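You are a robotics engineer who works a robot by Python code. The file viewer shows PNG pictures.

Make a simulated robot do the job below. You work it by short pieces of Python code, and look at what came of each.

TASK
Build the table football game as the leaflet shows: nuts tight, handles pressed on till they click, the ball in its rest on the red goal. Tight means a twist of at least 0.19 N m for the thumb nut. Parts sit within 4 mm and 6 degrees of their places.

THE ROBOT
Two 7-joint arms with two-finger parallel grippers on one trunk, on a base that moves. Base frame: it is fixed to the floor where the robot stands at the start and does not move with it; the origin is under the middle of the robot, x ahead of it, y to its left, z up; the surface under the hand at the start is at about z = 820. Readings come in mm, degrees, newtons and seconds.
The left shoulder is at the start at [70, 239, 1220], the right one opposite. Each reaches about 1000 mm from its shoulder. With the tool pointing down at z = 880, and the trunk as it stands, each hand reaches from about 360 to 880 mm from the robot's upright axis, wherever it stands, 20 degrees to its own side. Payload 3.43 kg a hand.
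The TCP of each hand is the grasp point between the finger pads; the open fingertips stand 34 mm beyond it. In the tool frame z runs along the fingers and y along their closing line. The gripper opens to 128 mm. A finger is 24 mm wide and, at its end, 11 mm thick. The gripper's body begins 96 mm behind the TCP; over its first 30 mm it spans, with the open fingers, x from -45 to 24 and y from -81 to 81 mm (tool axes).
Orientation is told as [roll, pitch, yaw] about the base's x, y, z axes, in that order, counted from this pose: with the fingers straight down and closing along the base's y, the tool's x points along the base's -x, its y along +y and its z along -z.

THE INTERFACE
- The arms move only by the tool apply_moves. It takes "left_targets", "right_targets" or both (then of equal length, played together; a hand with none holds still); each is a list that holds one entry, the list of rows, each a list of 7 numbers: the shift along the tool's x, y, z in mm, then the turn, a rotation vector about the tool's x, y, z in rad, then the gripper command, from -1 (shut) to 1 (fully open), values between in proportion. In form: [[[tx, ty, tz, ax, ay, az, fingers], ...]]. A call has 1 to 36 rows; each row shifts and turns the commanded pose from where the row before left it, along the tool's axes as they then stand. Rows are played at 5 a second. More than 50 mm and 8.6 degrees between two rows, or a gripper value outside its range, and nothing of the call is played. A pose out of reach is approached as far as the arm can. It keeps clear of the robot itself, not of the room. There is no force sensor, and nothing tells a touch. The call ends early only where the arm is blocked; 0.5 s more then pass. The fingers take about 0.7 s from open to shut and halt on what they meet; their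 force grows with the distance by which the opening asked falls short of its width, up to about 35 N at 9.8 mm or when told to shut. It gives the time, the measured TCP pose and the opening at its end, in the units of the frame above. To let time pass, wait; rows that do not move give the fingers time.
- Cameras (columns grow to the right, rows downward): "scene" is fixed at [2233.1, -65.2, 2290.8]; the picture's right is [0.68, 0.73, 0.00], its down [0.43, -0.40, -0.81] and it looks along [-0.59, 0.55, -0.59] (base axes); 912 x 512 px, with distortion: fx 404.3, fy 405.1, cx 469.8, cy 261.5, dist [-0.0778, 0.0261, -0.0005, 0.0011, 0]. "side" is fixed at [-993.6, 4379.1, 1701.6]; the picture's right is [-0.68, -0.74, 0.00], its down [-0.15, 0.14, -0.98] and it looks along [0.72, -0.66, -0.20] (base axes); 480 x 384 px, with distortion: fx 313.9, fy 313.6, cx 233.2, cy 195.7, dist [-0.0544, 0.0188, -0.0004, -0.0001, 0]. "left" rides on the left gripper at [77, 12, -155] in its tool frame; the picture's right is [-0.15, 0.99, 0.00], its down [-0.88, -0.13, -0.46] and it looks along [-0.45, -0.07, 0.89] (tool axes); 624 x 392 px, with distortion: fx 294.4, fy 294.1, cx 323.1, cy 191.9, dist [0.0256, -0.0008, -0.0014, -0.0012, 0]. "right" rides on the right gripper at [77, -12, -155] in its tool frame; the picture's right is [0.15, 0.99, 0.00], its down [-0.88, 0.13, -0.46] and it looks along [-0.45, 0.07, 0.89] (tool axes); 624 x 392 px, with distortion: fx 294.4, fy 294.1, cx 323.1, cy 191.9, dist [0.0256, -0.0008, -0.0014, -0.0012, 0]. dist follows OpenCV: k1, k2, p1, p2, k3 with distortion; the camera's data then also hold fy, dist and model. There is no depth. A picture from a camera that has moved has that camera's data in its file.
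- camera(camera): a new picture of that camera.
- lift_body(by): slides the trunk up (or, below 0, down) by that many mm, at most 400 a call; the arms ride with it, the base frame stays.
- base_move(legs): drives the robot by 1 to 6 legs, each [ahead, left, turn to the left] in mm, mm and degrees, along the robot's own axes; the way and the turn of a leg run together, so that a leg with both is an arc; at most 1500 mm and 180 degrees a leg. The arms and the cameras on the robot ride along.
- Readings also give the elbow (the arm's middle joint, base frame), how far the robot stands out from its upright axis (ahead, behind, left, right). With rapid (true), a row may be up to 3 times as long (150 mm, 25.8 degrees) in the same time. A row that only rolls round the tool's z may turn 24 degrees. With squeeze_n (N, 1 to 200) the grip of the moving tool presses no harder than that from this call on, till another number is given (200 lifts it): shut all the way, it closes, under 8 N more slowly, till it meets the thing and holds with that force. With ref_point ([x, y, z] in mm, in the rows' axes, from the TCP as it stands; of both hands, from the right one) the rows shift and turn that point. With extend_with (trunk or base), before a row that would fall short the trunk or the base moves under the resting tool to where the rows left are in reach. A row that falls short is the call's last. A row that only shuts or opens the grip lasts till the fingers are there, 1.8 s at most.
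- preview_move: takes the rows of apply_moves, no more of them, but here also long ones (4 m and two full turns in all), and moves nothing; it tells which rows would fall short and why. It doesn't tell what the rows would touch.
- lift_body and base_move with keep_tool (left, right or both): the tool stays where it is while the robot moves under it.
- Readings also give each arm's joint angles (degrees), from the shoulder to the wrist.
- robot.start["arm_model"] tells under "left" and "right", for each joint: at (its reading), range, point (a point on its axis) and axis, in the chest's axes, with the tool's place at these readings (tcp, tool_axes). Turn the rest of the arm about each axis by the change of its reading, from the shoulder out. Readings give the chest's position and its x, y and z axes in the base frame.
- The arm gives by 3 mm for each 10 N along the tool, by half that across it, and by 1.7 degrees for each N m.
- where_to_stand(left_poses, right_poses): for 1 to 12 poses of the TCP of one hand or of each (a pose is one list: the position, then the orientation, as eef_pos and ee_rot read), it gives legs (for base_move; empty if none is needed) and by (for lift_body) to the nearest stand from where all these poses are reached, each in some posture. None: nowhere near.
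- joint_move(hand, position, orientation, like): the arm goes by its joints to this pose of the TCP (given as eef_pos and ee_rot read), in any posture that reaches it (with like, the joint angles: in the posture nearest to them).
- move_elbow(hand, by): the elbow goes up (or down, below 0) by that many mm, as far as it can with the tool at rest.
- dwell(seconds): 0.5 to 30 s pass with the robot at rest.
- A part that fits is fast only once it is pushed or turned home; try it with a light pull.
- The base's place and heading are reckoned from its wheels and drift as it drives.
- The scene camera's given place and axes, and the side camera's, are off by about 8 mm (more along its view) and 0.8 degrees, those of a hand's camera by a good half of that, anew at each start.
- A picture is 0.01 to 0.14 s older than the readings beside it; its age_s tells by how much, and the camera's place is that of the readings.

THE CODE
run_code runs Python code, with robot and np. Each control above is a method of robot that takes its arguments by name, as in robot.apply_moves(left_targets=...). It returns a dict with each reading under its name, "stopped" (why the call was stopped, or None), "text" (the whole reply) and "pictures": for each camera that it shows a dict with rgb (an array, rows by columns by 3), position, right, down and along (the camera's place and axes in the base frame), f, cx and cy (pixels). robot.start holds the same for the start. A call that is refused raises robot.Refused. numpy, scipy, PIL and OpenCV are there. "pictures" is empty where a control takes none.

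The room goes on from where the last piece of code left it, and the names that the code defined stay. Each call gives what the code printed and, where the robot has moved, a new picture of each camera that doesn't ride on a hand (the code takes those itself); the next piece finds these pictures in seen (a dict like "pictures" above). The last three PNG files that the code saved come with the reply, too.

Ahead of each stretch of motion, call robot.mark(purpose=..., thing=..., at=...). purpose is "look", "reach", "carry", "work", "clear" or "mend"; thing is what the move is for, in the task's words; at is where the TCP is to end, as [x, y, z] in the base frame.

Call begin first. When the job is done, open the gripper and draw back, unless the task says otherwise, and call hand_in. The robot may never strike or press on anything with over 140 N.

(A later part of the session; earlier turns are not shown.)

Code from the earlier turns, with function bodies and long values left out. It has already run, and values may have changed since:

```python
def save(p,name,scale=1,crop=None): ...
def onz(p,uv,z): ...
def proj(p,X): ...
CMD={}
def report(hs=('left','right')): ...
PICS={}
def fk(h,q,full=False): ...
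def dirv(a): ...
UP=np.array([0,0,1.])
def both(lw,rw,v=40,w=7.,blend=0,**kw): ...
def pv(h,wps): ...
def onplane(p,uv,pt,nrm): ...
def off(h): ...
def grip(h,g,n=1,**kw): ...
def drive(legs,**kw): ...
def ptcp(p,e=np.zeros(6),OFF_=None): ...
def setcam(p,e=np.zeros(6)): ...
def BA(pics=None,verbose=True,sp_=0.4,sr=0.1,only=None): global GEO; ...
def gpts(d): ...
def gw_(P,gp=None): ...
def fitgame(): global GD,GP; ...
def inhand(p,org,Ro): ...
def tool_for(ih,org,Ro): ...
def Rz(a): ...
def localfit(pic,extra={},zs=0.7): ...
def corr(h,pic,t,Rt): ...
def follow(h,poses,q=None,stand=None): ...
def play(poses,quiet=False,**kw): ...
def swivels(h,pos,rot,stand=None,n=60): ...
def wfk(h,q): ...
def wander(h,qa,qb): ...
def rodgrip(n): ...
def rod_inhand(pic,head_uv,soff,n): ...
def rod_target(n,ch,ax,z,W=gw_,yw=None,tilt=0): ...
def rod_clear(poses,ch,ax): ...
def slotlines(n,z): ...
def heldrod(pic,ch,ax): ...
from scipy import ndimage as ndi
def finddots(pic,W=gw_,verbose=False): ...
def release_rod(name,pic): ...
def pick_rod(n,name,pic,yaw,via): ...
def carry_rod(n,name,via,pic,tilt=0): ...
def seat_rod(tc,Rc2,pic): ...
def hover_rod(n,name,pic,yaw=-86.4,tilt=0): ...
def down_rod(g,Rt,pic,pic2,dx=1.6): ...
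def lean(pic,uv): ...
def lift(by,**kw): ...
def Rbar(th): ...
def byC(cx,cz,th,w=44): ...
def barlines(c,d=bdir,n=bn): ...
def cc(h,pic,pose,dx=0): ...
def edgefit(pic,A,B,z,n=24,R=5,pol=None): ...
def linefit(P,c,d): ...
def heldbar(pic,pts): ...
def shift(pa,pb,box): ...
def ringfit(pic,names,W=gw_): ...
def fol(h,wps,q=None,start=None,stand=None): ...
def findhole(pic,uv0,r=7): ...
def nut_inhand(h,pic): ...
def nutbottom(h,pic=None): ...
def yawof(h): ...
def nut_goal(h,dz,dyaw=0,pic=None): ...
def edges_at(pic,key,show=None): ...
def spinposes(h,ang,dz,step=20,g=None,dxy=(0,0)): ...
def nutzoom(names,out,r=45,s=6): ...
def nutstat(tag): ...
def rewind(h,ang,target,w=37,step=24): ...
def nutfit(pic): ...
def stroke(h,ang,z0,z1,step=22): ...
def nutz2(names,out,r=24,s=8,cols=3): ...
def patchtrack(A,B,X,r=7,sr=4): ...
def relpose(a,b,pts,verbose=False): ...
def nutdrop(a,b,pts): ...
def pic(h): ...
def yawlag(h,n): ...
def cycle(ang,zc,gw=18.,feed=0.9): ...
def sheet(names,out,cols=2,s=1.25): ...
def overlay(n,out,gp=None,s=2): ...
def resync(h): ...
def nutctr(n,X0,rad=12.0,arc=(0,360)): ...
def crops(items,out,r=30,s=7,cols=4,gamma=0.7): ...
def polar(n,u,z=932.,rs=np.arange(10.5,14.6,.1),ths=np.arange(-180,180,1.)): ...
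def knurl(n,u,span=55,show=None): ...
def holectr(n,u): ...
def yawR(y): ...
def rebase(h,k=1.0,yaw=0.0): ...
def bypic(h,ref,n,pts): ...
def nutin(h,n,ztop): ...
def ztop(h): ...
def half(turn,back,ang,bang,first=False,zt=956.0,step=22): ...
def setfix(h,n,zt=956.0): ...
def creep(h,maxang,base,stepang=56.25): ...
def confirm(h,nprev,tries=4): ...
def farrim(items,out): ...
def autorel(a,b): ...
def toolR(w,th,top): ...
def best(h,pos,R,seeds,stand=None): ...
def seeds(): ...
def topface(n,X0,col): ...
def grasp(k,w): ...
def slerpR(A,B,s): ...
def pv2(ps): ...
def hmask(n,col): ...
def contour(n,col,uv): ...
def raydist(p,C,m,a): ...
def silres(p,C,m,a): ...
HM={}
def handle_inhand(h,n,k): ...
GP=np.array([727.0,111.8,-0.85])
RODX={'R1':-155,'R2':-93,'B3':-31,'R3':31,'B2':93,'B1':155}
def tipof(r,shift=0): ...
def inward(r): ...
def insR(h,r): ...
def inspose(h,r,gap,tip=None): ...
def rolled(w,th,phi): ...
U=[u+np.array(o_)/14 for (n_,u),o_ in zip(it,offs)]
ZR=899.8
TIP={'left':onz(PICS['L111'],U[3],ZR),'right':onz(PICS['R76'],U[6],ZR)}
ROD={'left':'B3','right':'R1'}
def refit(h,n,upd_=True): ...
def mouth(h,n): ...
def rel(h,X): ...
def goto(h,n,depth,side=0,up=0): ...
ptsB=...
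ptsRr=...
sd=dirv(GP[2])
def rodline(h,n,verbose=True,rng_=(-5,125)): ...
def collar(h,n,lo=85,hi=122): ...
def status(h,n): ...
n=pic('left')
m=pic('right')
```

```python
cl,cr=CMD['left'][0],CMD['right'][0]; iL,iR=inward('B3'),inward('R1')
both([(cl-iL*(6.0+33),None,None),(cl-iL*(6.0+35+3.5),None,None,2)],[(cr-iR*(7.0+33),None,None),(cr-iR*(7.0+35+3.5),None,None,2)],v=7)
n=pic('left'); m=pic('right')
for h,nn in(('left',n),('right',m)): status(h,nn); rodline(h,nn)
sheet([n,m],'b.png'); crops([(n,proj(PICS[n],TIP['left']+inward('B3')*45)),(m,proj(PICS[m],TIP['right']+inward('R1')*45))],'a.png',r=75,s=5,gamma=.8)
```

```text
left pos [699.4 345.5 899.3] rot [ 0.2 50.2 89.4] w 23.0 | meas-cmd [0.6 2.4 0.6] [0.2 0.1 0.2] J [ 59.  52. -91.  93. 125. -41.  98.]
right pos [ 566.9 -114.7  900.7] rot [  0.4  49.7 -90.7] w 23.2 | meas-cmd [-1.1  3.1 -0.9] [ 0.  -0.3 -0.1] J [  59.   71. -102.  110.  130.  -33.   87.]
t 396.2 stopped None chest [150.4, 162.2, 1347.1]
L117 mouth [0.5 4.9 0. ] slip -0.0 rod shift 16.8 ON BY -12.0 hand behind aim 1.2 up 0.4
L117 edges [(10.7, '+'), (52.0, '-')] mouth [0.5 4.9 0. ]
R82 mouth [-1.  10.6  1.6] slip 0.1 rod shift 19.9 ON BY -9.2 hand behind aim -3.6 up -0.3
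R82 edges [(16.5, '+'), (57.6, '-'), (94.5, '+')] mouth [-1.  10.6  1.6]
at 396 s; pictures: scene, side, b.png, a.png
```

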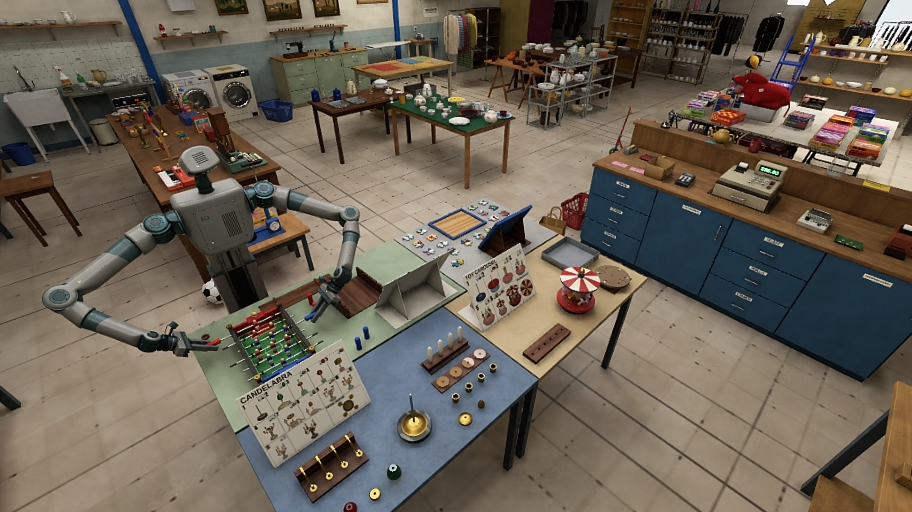

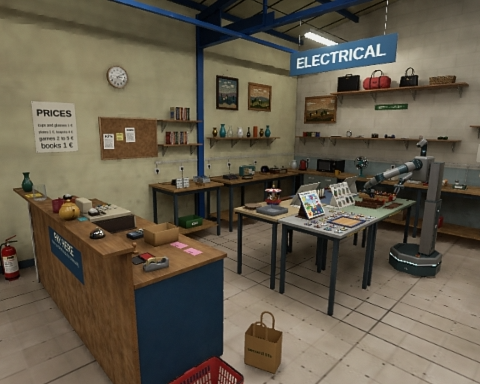

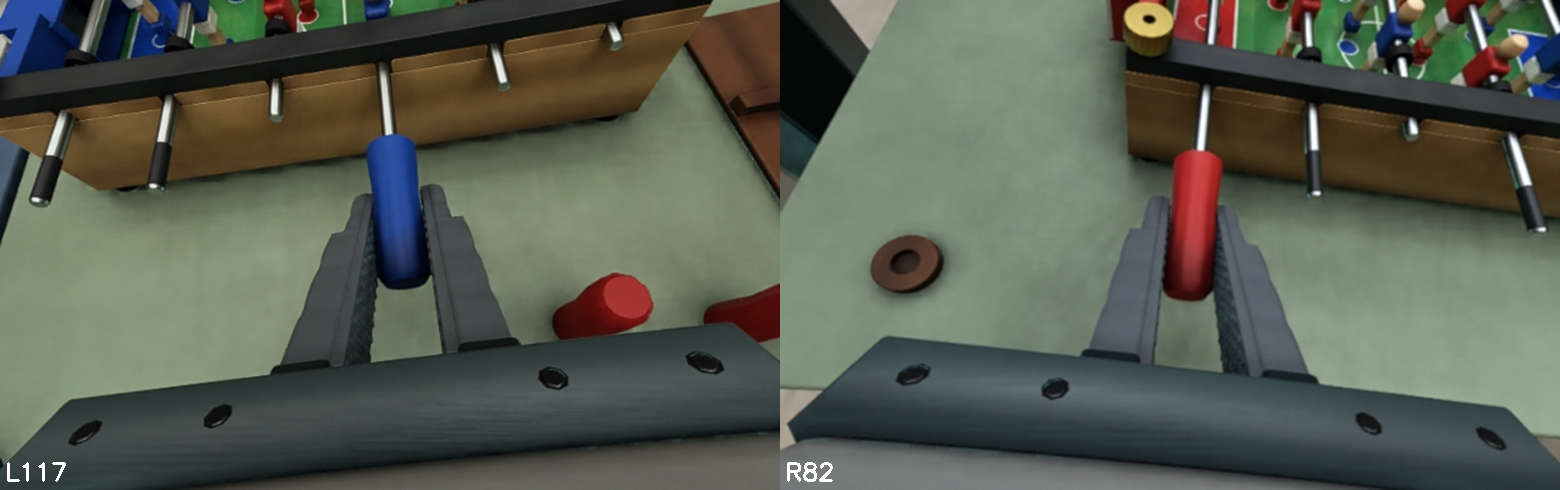

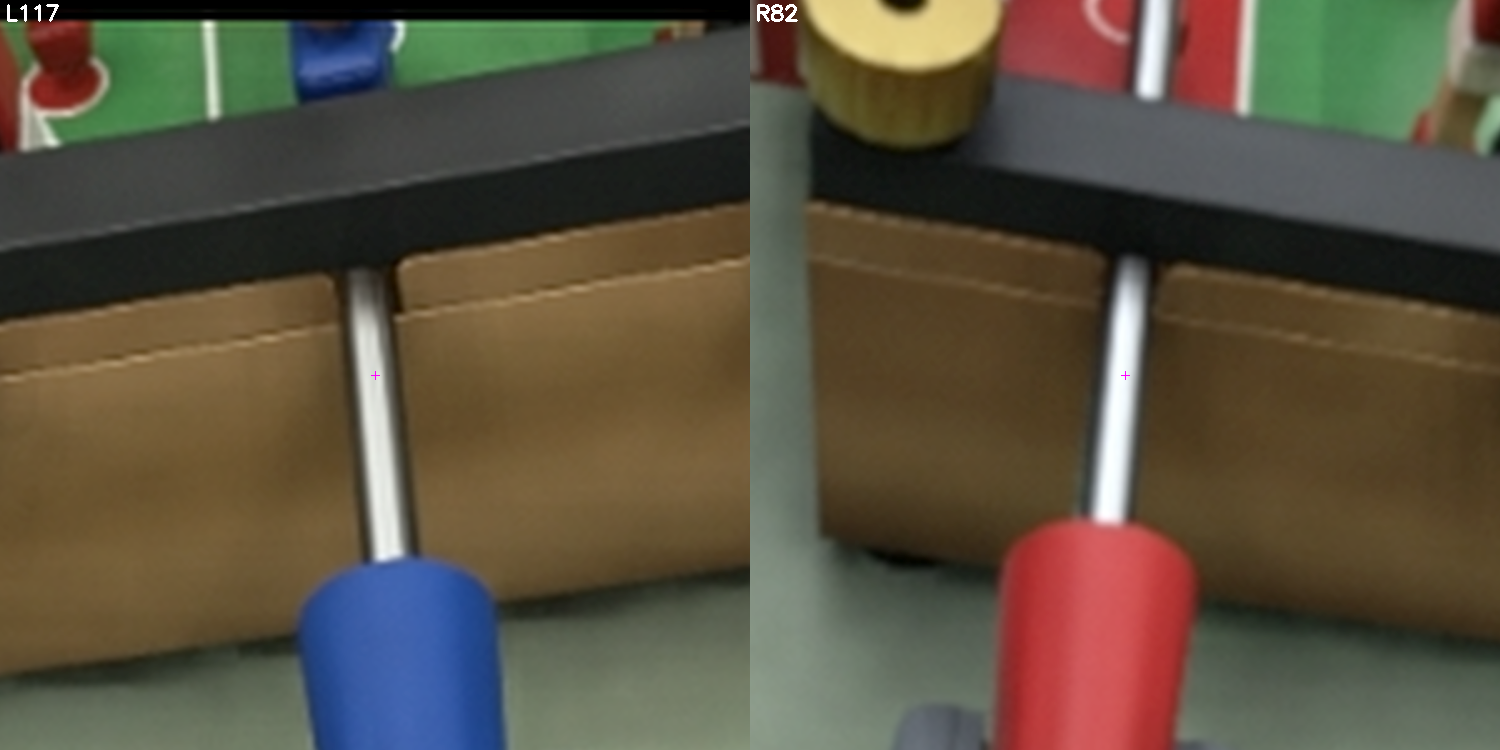

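```python
togame=lambda X:(np.array(X)-[GP[0],GP[1],0])@Rz(GP[2])
fixB=[q for q in ptsB if q[0] not in((623,180),(972,44),(616,112))]; fixR=[q for q in ptsRr if q[0] not in((675,205),(1008,184),(682,137))]
for h,ref,nn,pts in(('left','L111','L116',fixB),('left','L111','L117',fixB),('right','R76','R81',fixR),('right','R76','R82',fixR)):
    box=[q for q in pts if q[0] not in((1143,118),(970,370),(229,343))]
    t,Rt=bypic(h,ref,nn,box); print(nn,'mouth vs box',rel(h,t+Rt@HM[h][0]).round(1),'by readings',rel(h,mouth(h,nn)).round(1))
it=[('L117',proj(PICS['L117'],gw_((-155,136,ZR)))),('R82',proj(PICS['R82'],gw_((-31,-136,ZR)))),('L116',proj(PICS['L116'],gw_((-155,171,ZR)))),('R81',proj(PICS['R81'],gw_((-31,-171,ZR))))]
crops(it,'a.png',r=25,s=8,gamma=.8)
```

```text
L116 mouth vs box [-0.1 45.4  1.3] by readings [ 0.4 45.   0.3]
L117 mouth vs box [ 0.2  6.7 -0.4] by readings [0.5 4.9 0. ]
R81 mouth vs box [-0.6 47.4 -0.1] by readings [-0.5 45.9  0.9]
R82 mouth vs box [-1.  10.9  0.9] by readings [-1.  10.6  1.6]
at 396 s; pictures: a.png
```

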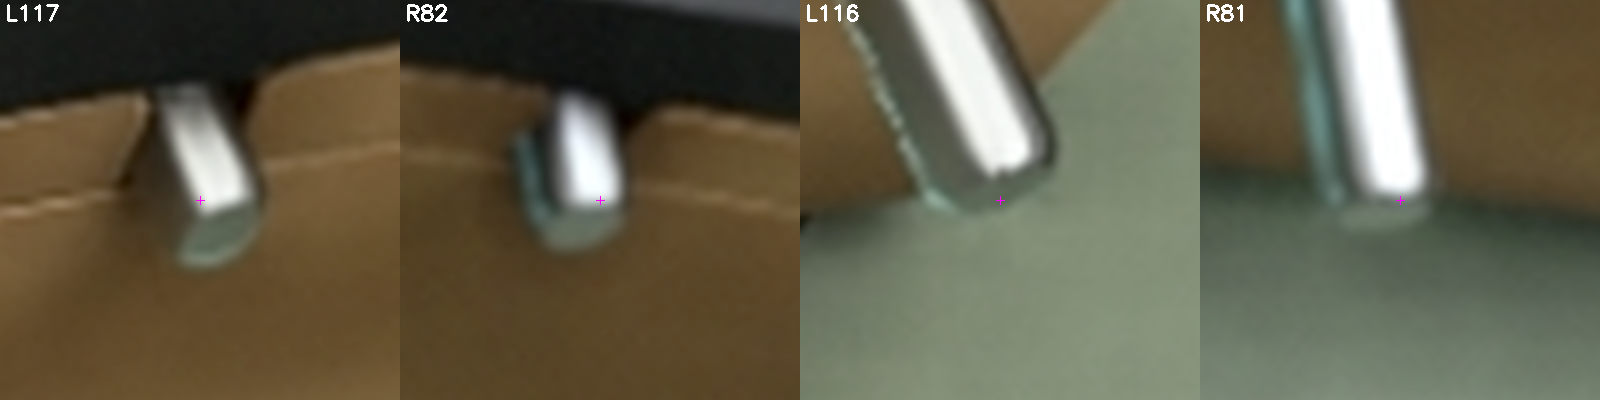

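```python
for (nn,u),(a_,b_),(h,ref,pts) in zip(it,[(217,233),(185,225),(200,188),(185,215)],[('left','L111',fixB),('right','R76',fixR)]*2):
    uu=u+(np.array([a_,b_])-200)/8; box=[q for q in pts if q[0] not in((1143,118),(970,370),(229,343))]; B=relpose(ref,nn,box,True)
    print(nn,togame(onz(PICS[nn],uu,ZR)).round(1),'vs box',togame(onz(B,uu,ZR)).round(1))
print(togame(onz(PICS['L111'],U[5],ZR)),togame(onz(PICS['R76'],U[8],ZR)))
save(PICS['L117'],'a.png',2); save(PICS['R82'],'b.png',2)
```

```text
L111 L117 10 corr [-0.65, -1.39, -0.79, -0.16, -0.03, 0.11] rms 0.24 cam dz -2.08
L117 [-155.2  139.8  899.8] vs box [-155.1  138.2  899.8]
R76 R82 8 corr [-0.22, 0.05, -0.91, 0.1, -0.02, -0.07] rms 0.4 cam dz 1.3
R82 [ -32.9 -139.2  899.8] vs box [ -33.4 -139.7  899.8]
L111 L116 10 corr [1.15, 0.43, 0.41, -0.29, 0.49, -0.19] rms 1.28 cam dz -0.59
L116 [-155.3  170.   899.8] vs box [-157.2  169.   899.8]
R76 R81 7 corr [-0.98, 2.24, -0.57, -0.25, -0.11, -0.29] rms 0.38 cam dz 1.1
R81 [ -32.5 -172.5  899.8] vs box [ -33.4 -172.1  899.8]
[-155.5  153.8  899.8] [ -32.9 -156.6  899.8]
at 396 s; pictures: a.png, b.png
```

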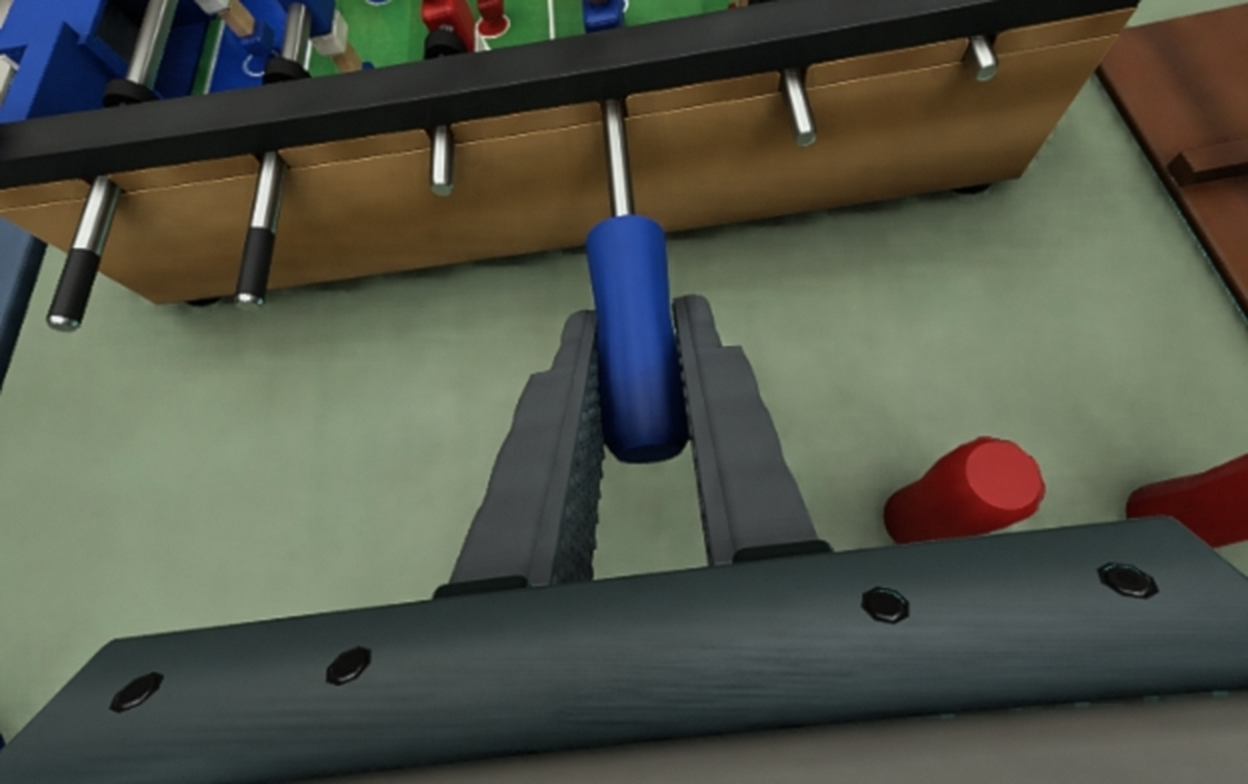

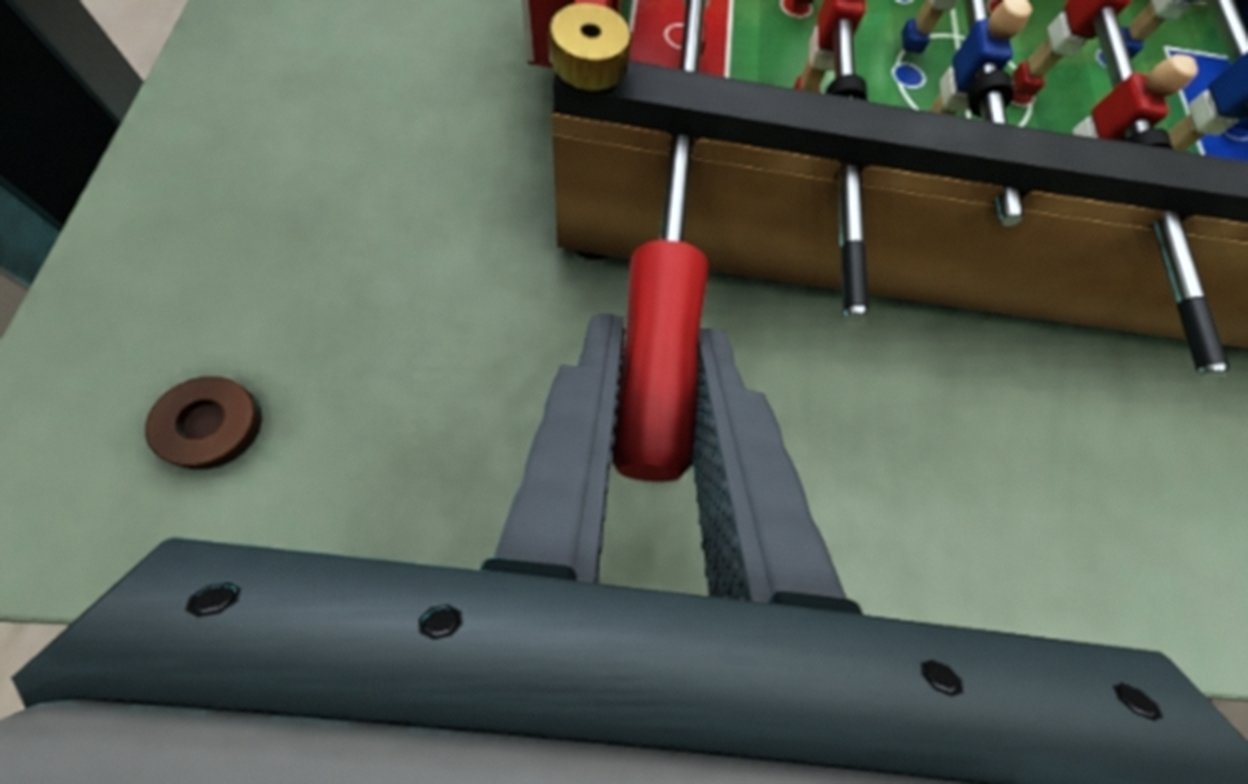

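```python
def collar_tool(h,n,lo=58,hi=100):
    """distance from the handle's mouth to the collar's near face, all in the hand's frame"""
    p=PICS[n]; t0,Rt0=p['T']; m=t0+Rt0@HM[h][0]; a=Rt0@HM[h][1]; e1=Rt0[:,1]; e2=np.cross(a,e1); e2*=np.sign(e2[2])
    s=np.arange(lo,hi,0.05); g=ndi.gaussian_filter(p['rgb'].astype(float).mean(2),0.4); best=None
    pr=[]
    for o_ in np.arange(-2.5,2.6,.5):
        u=proj(p,m+np.outer(s,a)+e1*o_+e2*np.sqrt(16-o_**2)); pr.append(ndi.map_coordinates(g,[u[:,1],u[:,0]],order=3,mode='constant'))
    v=np.mean(pr,0); d=ndi.gaussian_filter1d(v,8,order=1); return s[d.argmin()],s,v
for h,ns in(('left',['L114','L115','L116']),('right',['R78','R79','R80','R81'])):
    for nn in ns: c,s,v=collar_tool(h,nn); print(nn,round(c,2),'on by',round(93.5-c,2))
it=[('L114',(302,45)),('L115',(302,45)),('L116',(302,45)),('R79',(343,55)),('R80',(343,55)),('R81',(343,55))]
crops(it,'a.png',r=22,s=10,cols=3,gamma=.7)
```

```text
L114 66.9 on by 26.6
L115 65.5 on by 28.0
L116 65.5 on by 28.0
R78 90.05 on by 3.45
R79 69.2 on by 24.3
R80 65.35 on by 28.15
R81 65.3 on by 28.2
at 396 s; pictures: a.png
```

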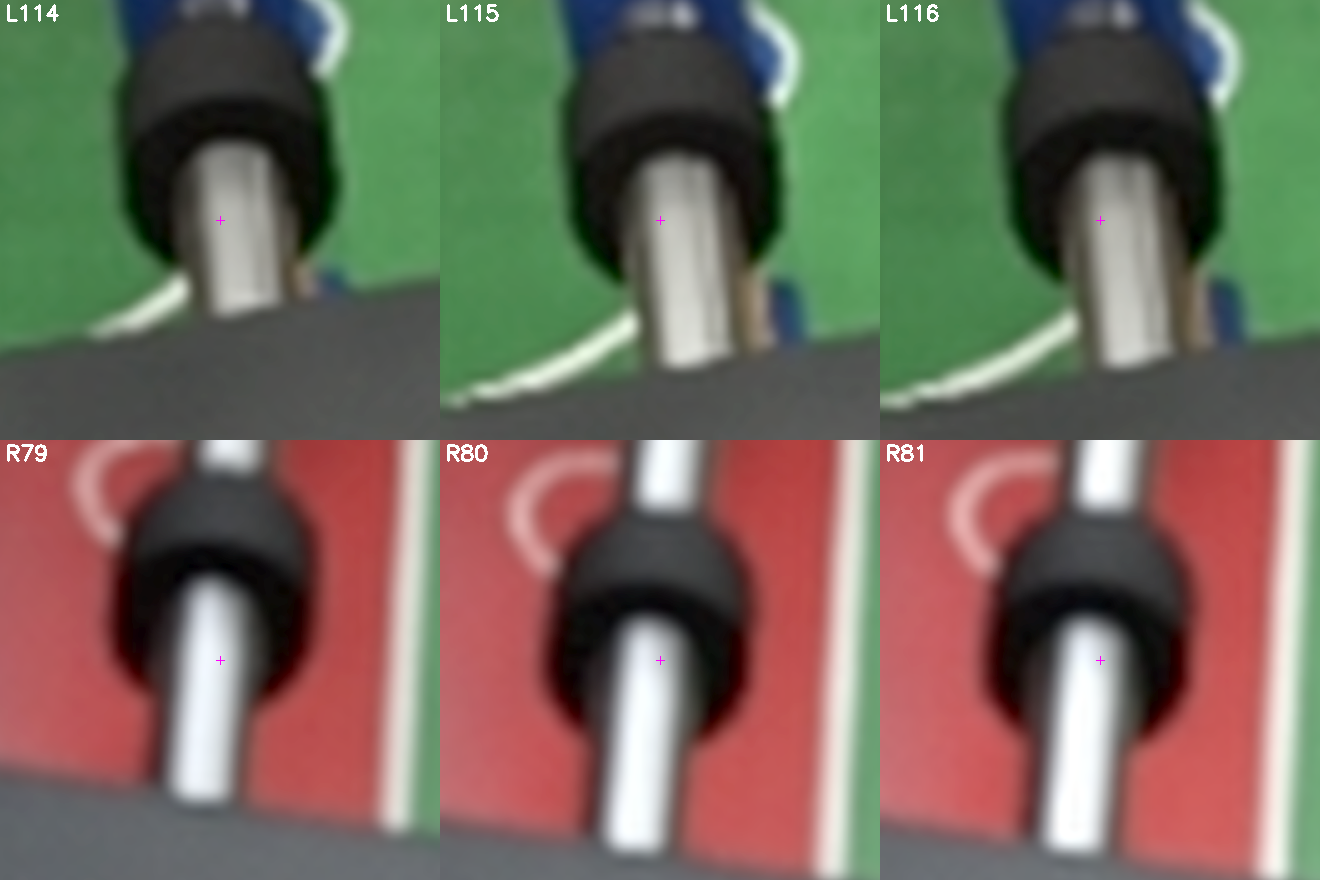

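```python
robot.mark(purpose='mend',thing='handles freed by the pull',at=(CMD['left'][0]-iL*28).tolist())
both([(CMD['left'][0]-iL*4,None,None)],[(CMD['right'][0]-iR*4,None,None)],v=2)
n=pic('left'); m=pic('right')
for h,nn in(('left',n),('right',m)): rodline(h,nn); print('   behind aim',-(PICS[nn]['T'][0]-CMD[h][0])@inward(ROD[h]))
crops([(n,proj(PICS[n],TIP['left']+inward('B3')*25)),(m,proj(PICS[m],TIP['right']+inward('R1')*25))],'a.png',r=60,s=5,gamma=.8)
```

```text
left pos [700.2 346.1 899.1] rot [ 0.2 50.2 89.3] w 23.0 | meas-cmd [ 1.4 -1.   0.4] [0.2 0.1 0.1] J [ 60.  52. -92.  92. 126. -41.  97.]
right pos [ 568.5 -119.7  901.7] rot [  0.4  49.7 -90.8] w 23.2 | meas-cmd [0.5 2.1 0.1] [ 0.  -0.3 -0.2] J [  59.   72. -102.  109.  131.  -33.   86.]
t 397.2 stopped None chest [150.1, 160.3, 1346.7]
L118 edges [(11.9, '+'), (54.3, '-')] mouth [1.4 3.8 0.3]
   behind aim -1.696695243147879
R83 edges [(13.4, '+'), (56.4, '-'), (94.0, '+')] mouth [0.7 5.5 1.2]
   behind aim -2.464487850363003
at 397 s; pictures: scene, side, a.png
```

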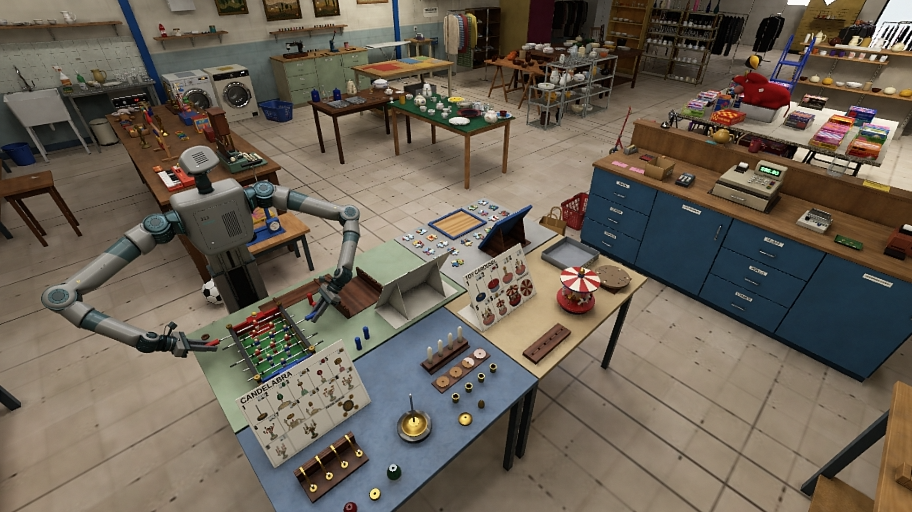

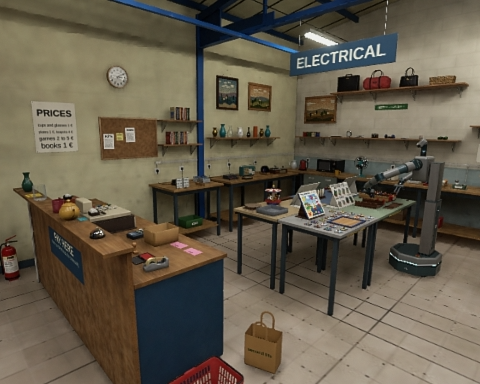

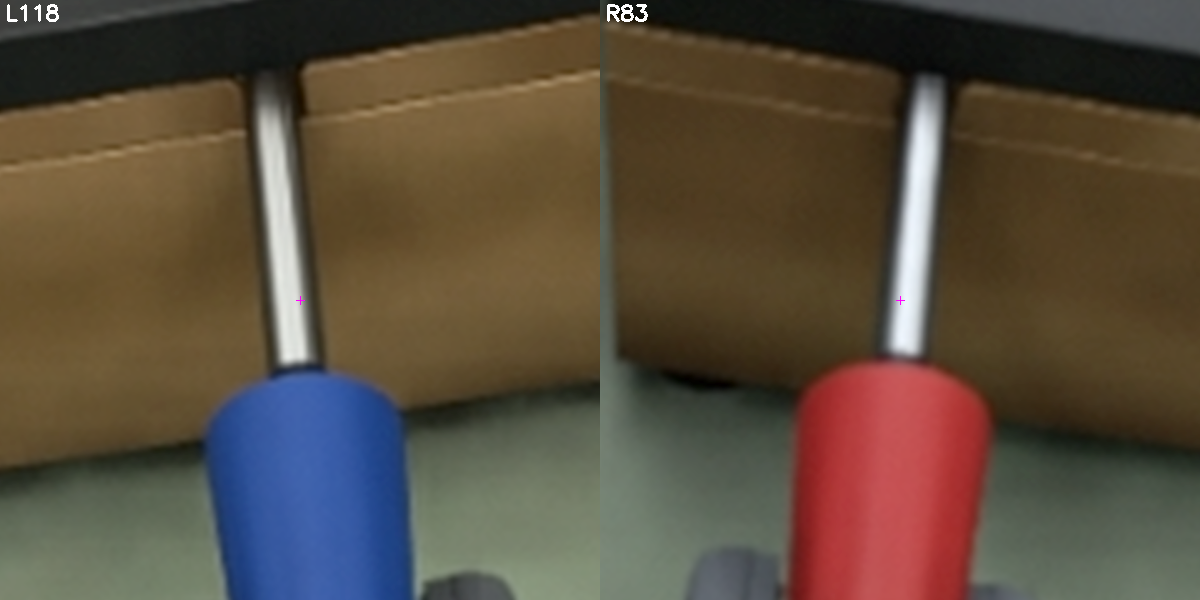

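```python
cl,cr=CMD['left'][0]+UP*0.5,CMD['right'][0]+UP*0.9
both([(cl-iL*23,None,None)],[(cr-iR*23,None,None)],v=7)
n=pic('left'); m=pic('right')
for h,ref,nn,pts in(('left','L111',n,fixB),('right','R76',m,fixR)):
    box=[q for q in pts if q[0] not in((1143,118),(970,370),(229,343))]; t,Rt=bypic(h,ref,nn,box); rodline(h,nn); print('   vs box',rel(h,t+Rt@HM[h][0]).round(1),refit(h,nn,False))
crops([(n,proj(PICS[n],TIP['left']-iL*10)),(m,proj(PICS[m],TIP['right']-iR*10))],'a.png',r=50,s=6,gamma=.8)
```

```text
left pos [698.7 370.9 900.1] rot [ 0.2 50.2 89.3] w 23.0 | meas-cmd [-0.5  0.8  0.9] [0.2 0.1 0.1] J [ 59.  54. -91.  91. 128. -43.  95.]
right pos [ 566.4 -143.1  903.3] rot [  0.4  49.8 -90.8] w 23.2 | meas-cmd [-1.2  1.7  0.8] [ 0.1 -0.3 -0.2] J [  58.   74. -100.  107.  134.  -37.   82.]
t 399.3 stopped None chest [149.7, 160.3, 1346.8]
L119 edges [(9.9, '+'), (49.5, '-')] mouth [ -0.3 -21.    1.6]
   vs box [  0.1 -19.2   1.8] [-0.   0.3  0.4]
R84 edges [(13.9, '+'), (57.2, '-'), (97.2, '+'), (108.4, '-')] mouth [  0.1 -18.4   3.2]
   vs box [ -1.1 -18.9   3. ] [-0.2 -0.4  0.5]
at 399 s; pictures: scene, side, a.png
```

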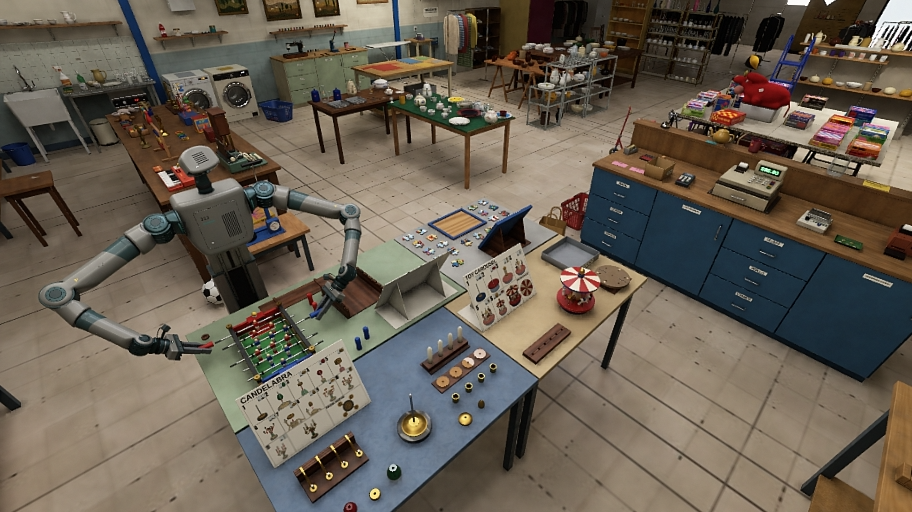

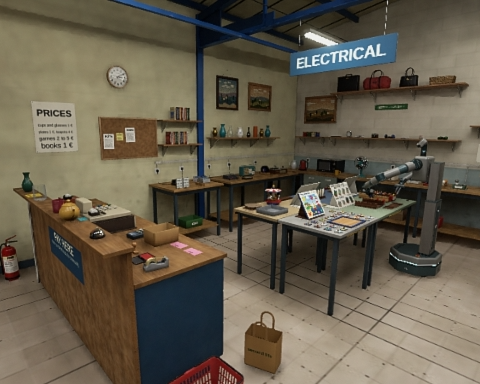

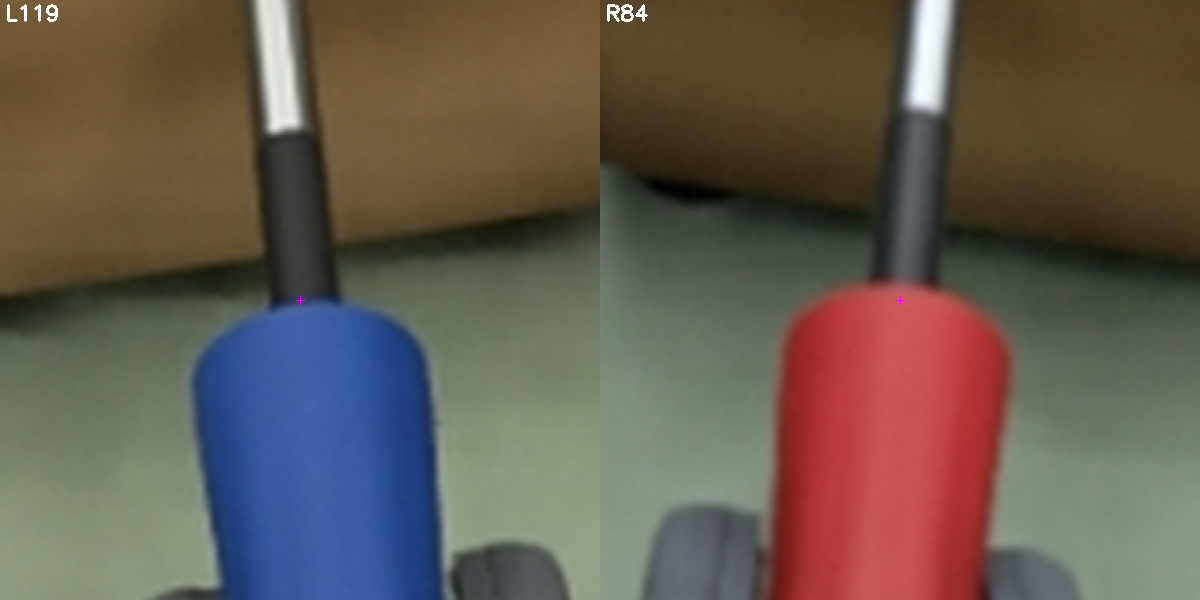

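```python
cl,cr=CMD['left'][0]-UP*0.6,CMD['right'][0]-UP*1.3+sd*0.3
both([(cl-iL*7,None,None),(cl+iL*1.5,None,None)],[(cr-iR*7,None,None),(cr+iR*0.5,None,None)],v=4)
n=pic('left'); m=pic('right')
boxB=[q for q in fixB if q[0] not in((1143,118),(970,370))]; boxR=[q for q in fixR if q[0]!=(229,343)]
for h,ref,nn,box in(('left','L111',n,boxB),('right','R76',m,boxR)):
    t,Rt=bypic(h,ref,nn,box); print(nn,rel(h,mouth(h,nn)).round(1),'vs box',rel(h,t+Rt@HM[h][0]).round(1))
```

```text
left pos [699.2 368.9 899.2] rot [ 0.2 50.2 89.5] w 23.0 | meas-cmd [0.  0.3 0.6] [0.2 0.1 0.3] J [ 59.  54. -91.  91. 128. -43.  95.]
right pos [ 567.3 -143.5  899.4] rot [  0.4  49.8 -90.7] w 23.2 | meas-cmd [-0.6  0.8 -1.8] [ 0.1 -0.3 -0.1] J [  57.   73. -100.  107.  134.  -36.   82.]
t 401.6 stopped None chest [149.7, 160.3, 1346.8]
L120 [  0.4 -18.8   0.8] vs box [ -0.  -17.6   0.4]
R85 [ -0.6 -18.5  -0.3] vs box [ -1.  -18.    0.5]
at 402 s; pictures: scene, side
```

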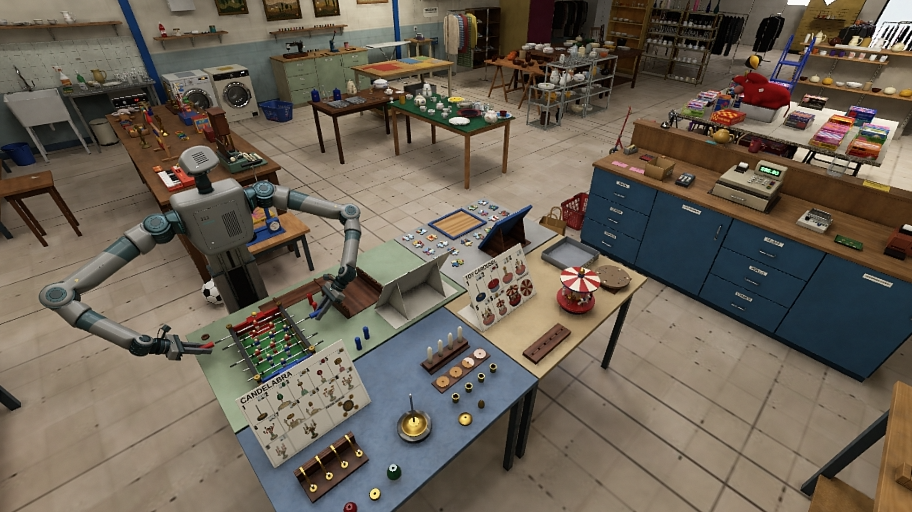

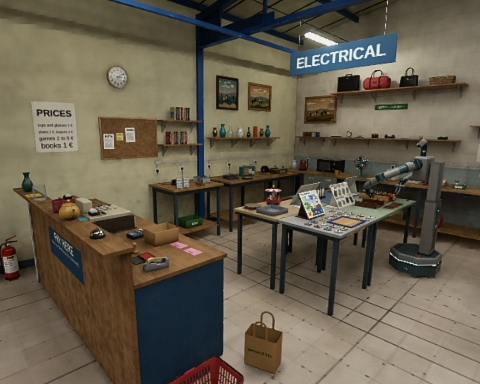

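```python
robot.mark(purpose='work',thing='handles (one blue, one red)',at=(CMD['left'][0]+iL*63).tolist())
def st(h):
    nn=pic(h); sl=refit(h,nn,False); c,_,_=collar_tool(h,nn); o_=PICS[nn]['T'][0]-CMD[h][0]; mm=rel(h,mouth(h,nn))
    print(nn,'mouth',mm.round(1),'slip %.1f'%sl[1],'on by %.2f'%(93.5-c+sl[1]),'behind aim %.1f'%(-o_@inward(ROD[h])),'up %.1f'%o_[2]); return nn
cl,cr=CMD['left'][0],CMD['right'][0]+sd*0.6
both([(cl+iL*8,None,None,3),(cl+iL*55,None,None),(cl+iL*62.0,None,None,3)],[(cr+iR*8,None,None,3),(cr+iR*56,None,None),(cr+iR*63.5,None,None,3)],v=8,quiet=True)
n=st('left'); m=st('right')
for d in (5,5):
    both([(CMD['left'][0]+iL*d,None,None)],[(CMD['right'][0]+iR*d,None,None)],v=2,quiet=True)
    n=st('left'); m=st('right')
report(); sheet([n,m],'a.png')
```

```text
L121 mouth [-0.3 42.5 -0.3] slip 0.1 on by 26.66 behind aim 0.0 up 0.3
R86 mouth [-0.2 44.3  1.4] slip -0.4 on by 27.76 behind aim -0.3 up -0.2
L122 mouth [ 0.4 44.3  0.3] slip 0.1 on by 28.01 behind aim 3.3 up 0.8
R87 mouth [ 0.4 46.6  1.4] slip -0.2 on by 28.91 behind aim 2.4 up -0.2
L123 mouth [ 0.4 44.5  0.2] slip 0.2 on by 28.00 behind aim 8.1 up 0.7
R88 mouth [ 0.8 46.5  2.1] slip -0.2 on by 28.70 behind aim 7.5 up 0.6
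left pos [698.6 305.4 898.4] rot [ 0.1 50.1 89.1] w 23.0 | meas-cmd [ 0.5  8.8 -0.2] [ 0.3  0.1 -0.1] J [ 62.  49. -94.  94. 123. -37. 103.]
right pos [568.2 -78.3 901.1] rot [  0.4  49.7 -90.8] w 23.2 | meas-cmd [-1.4 -7.5 -0.1] [ 0.  -0.3 -0.2] J [  62.   68. -106.  112.  126.  -28.   94.]
t 406.4 stopped None chest [150.1, 159.3, 1345.8]
at 406 s; pictures: scene, side, a.png
```

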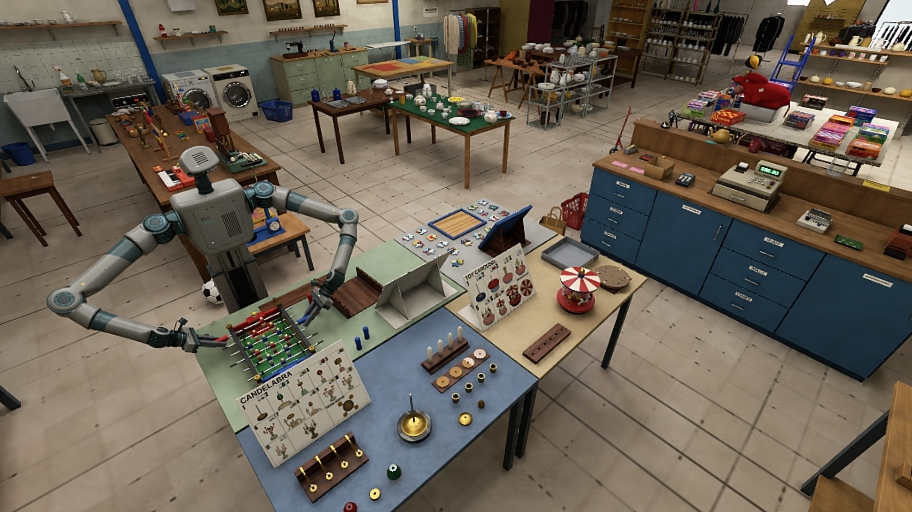

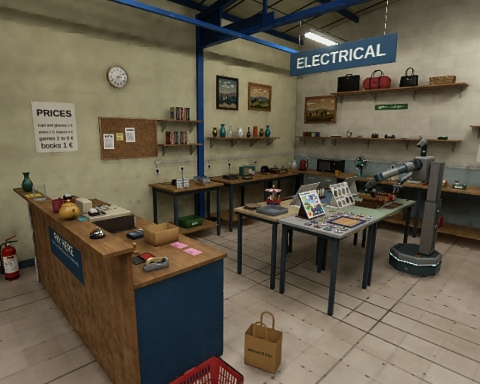

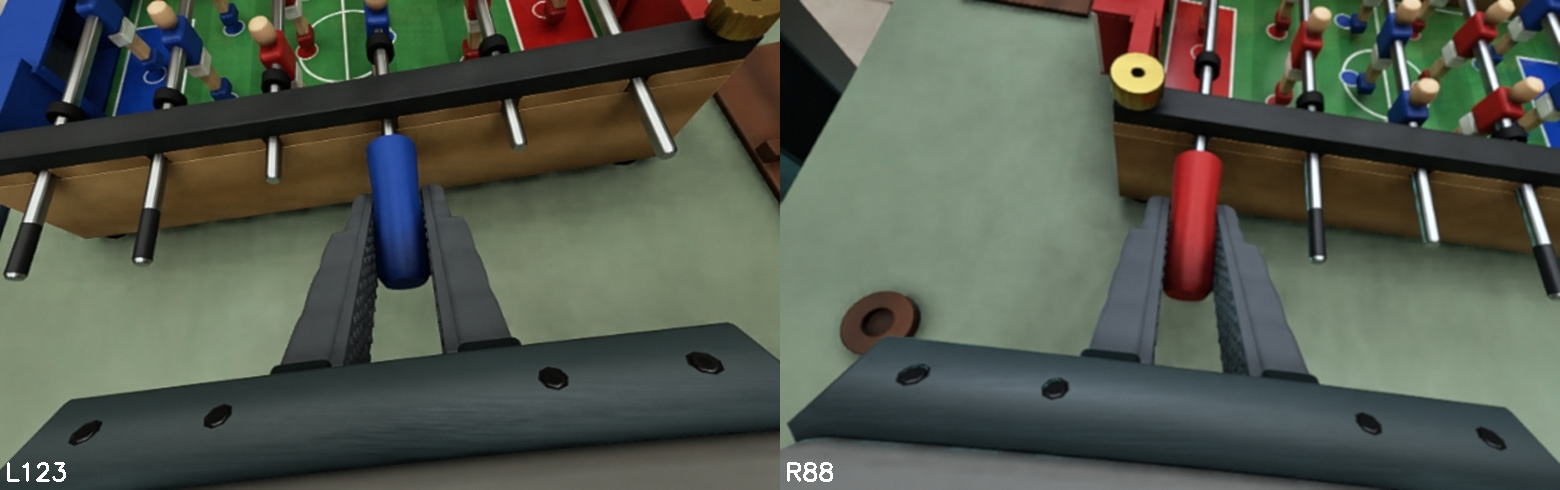

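```python
cl,cr=CMD['left'][0],CMD['right'][0]
both([(cl-iL*36,None,None),(cl-iL*43.4,None,None,1.5)],[(cr-iR*36.5,None,None),(cr-iR*43.9,None,None,1.5)],v=7)
n=pic('left'); m=pic('right')
def boxpts(ref,h):
    """box and rod landmarks for a picture taken at the pressing pose"""
    A=PICS[ref]; out=[]; s=1 if h=='left' else -1
    for r,x in RODX.items():
        for X in (gw_((x,s*130,ZR+2)),)+((gw_((x,s*(189 if (r[0]=='B')==(s>0) else 154),ZR)),) if r not in ROD.values() and r not in DONE else ()):
            u=proj(A,X)
            if 12<u[0]<612 and 10<u[1]<250 and r!=ROD[h]: out.append(((2*u[0]+.5,2*u[1]+.5),X[2]))
    for x in(-202,202):
        for z in(826,904):
            X=gw_((x,s*130,z)); u=proj(A,X)
            if 12<u[0]<612 and 10<u[1]<250: out.append(((2*u[0]+.5,2*u[1]+.5),z))
    return out
DONE=[]
for h,ref,nn,on in(('left','L118',n,20.1),('right','R83',m,20.4)):
    t,Rt=bypic(h,ref,nn,boxpts(ref,h)); d=rel(h,t+Rt@HM[h][0])[1]-rel(h,mouth(h,ref))[1]
    print(nn,'mouth',rel(h,mouth(h,nn)).round(1),'on by %.1f'%(on+d),'behind aim %.1f'%(-(PICS[nn]['T'][0]-CMD[h][0])@inward(ROD[h])),refit(h,nn,False))
```

```text
left pos [699.5 337.9 898.2] rot [ 0.1 50.3 89. ] w 23.0 | meas-cmd [ 0.8 -2.1 -0.4] [ 0.1  0.1 -0.2] J [ 60.  52. -92.  93. 125. -41.  99.]
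right pos [ 567.7 -111.5  900.5] rot [  0.4  49.8 -90.8] w 23.2 | meas-cmd [-1.3  3.2 -0.7] [ 0.1 -0.3 -0.2] J [  60.   71. -102.  110.  130.  -32.   87.]
t 408.8 stopped None chest [150.4, 159.7, 1346.1]
L124 mouth [ 0.9 11.6 -0. ] on by 28.7 behind aim -2.4 [ 0.1 -0.   0.5]
R89 mouth [ 0.2 13.3  1.1] on by 28.6 behind aim -3.2 [-0.   0.   0.8]
at 409 s; pictures: scene, side
```

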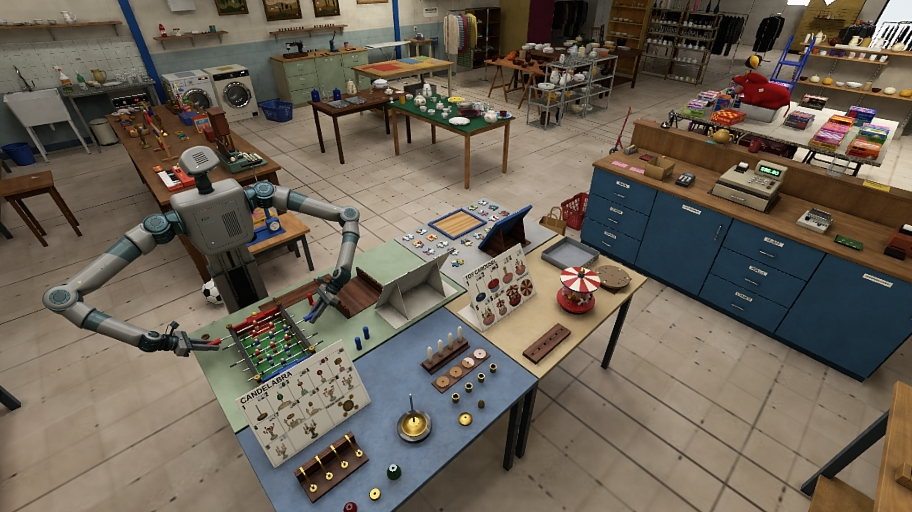

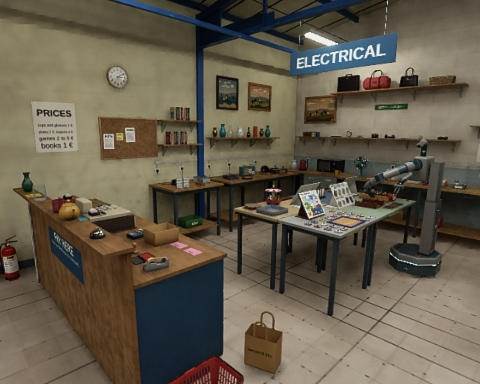

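```python
both([(CMD['left'][0]-iL*1.1,None,None)],[(CMD['right'][0]-iR*1.1,None,None)],v=0.6,quiet=True)
n=pic('left'); m=pic('right')
for h,ref,nn,on in(('left','L118',n,20.1),('right','R83',m,20.4)):
    t,Rt=bypic(h,ref,nn,boxpts(ref,h)); d=rel(h,t+Rt@HM[h][0])[1]-rel(h,mouth(h,ref))[1]
    print(nn,'mouth',rel(h,mouth(h,nn)).round(1),'on by %.1f'%(on+d),'behind aim %.1f'%(-(PICS[nn]['T'][0]-CMD[h][0])@inward(ROD[h])),refit(h,nn,False))
save(PICS['R88'],'a.png',2); save(PICS['R56'],'b.png',2); save(PICS['L108'],'c.png',2)
```

```text
L125 mouth [ 1.1 11.9 -0.2] on by 28.8 behind aim -3.8 [ 0.1 -0.1  0.5]
R90 mouth [-0.3  9.1  0.9] on by 24.0 behind aim -0.1 [-0.1  0.   0.8]
at 410 s; pictures: scene, side, a.png, b.png, c.png
```

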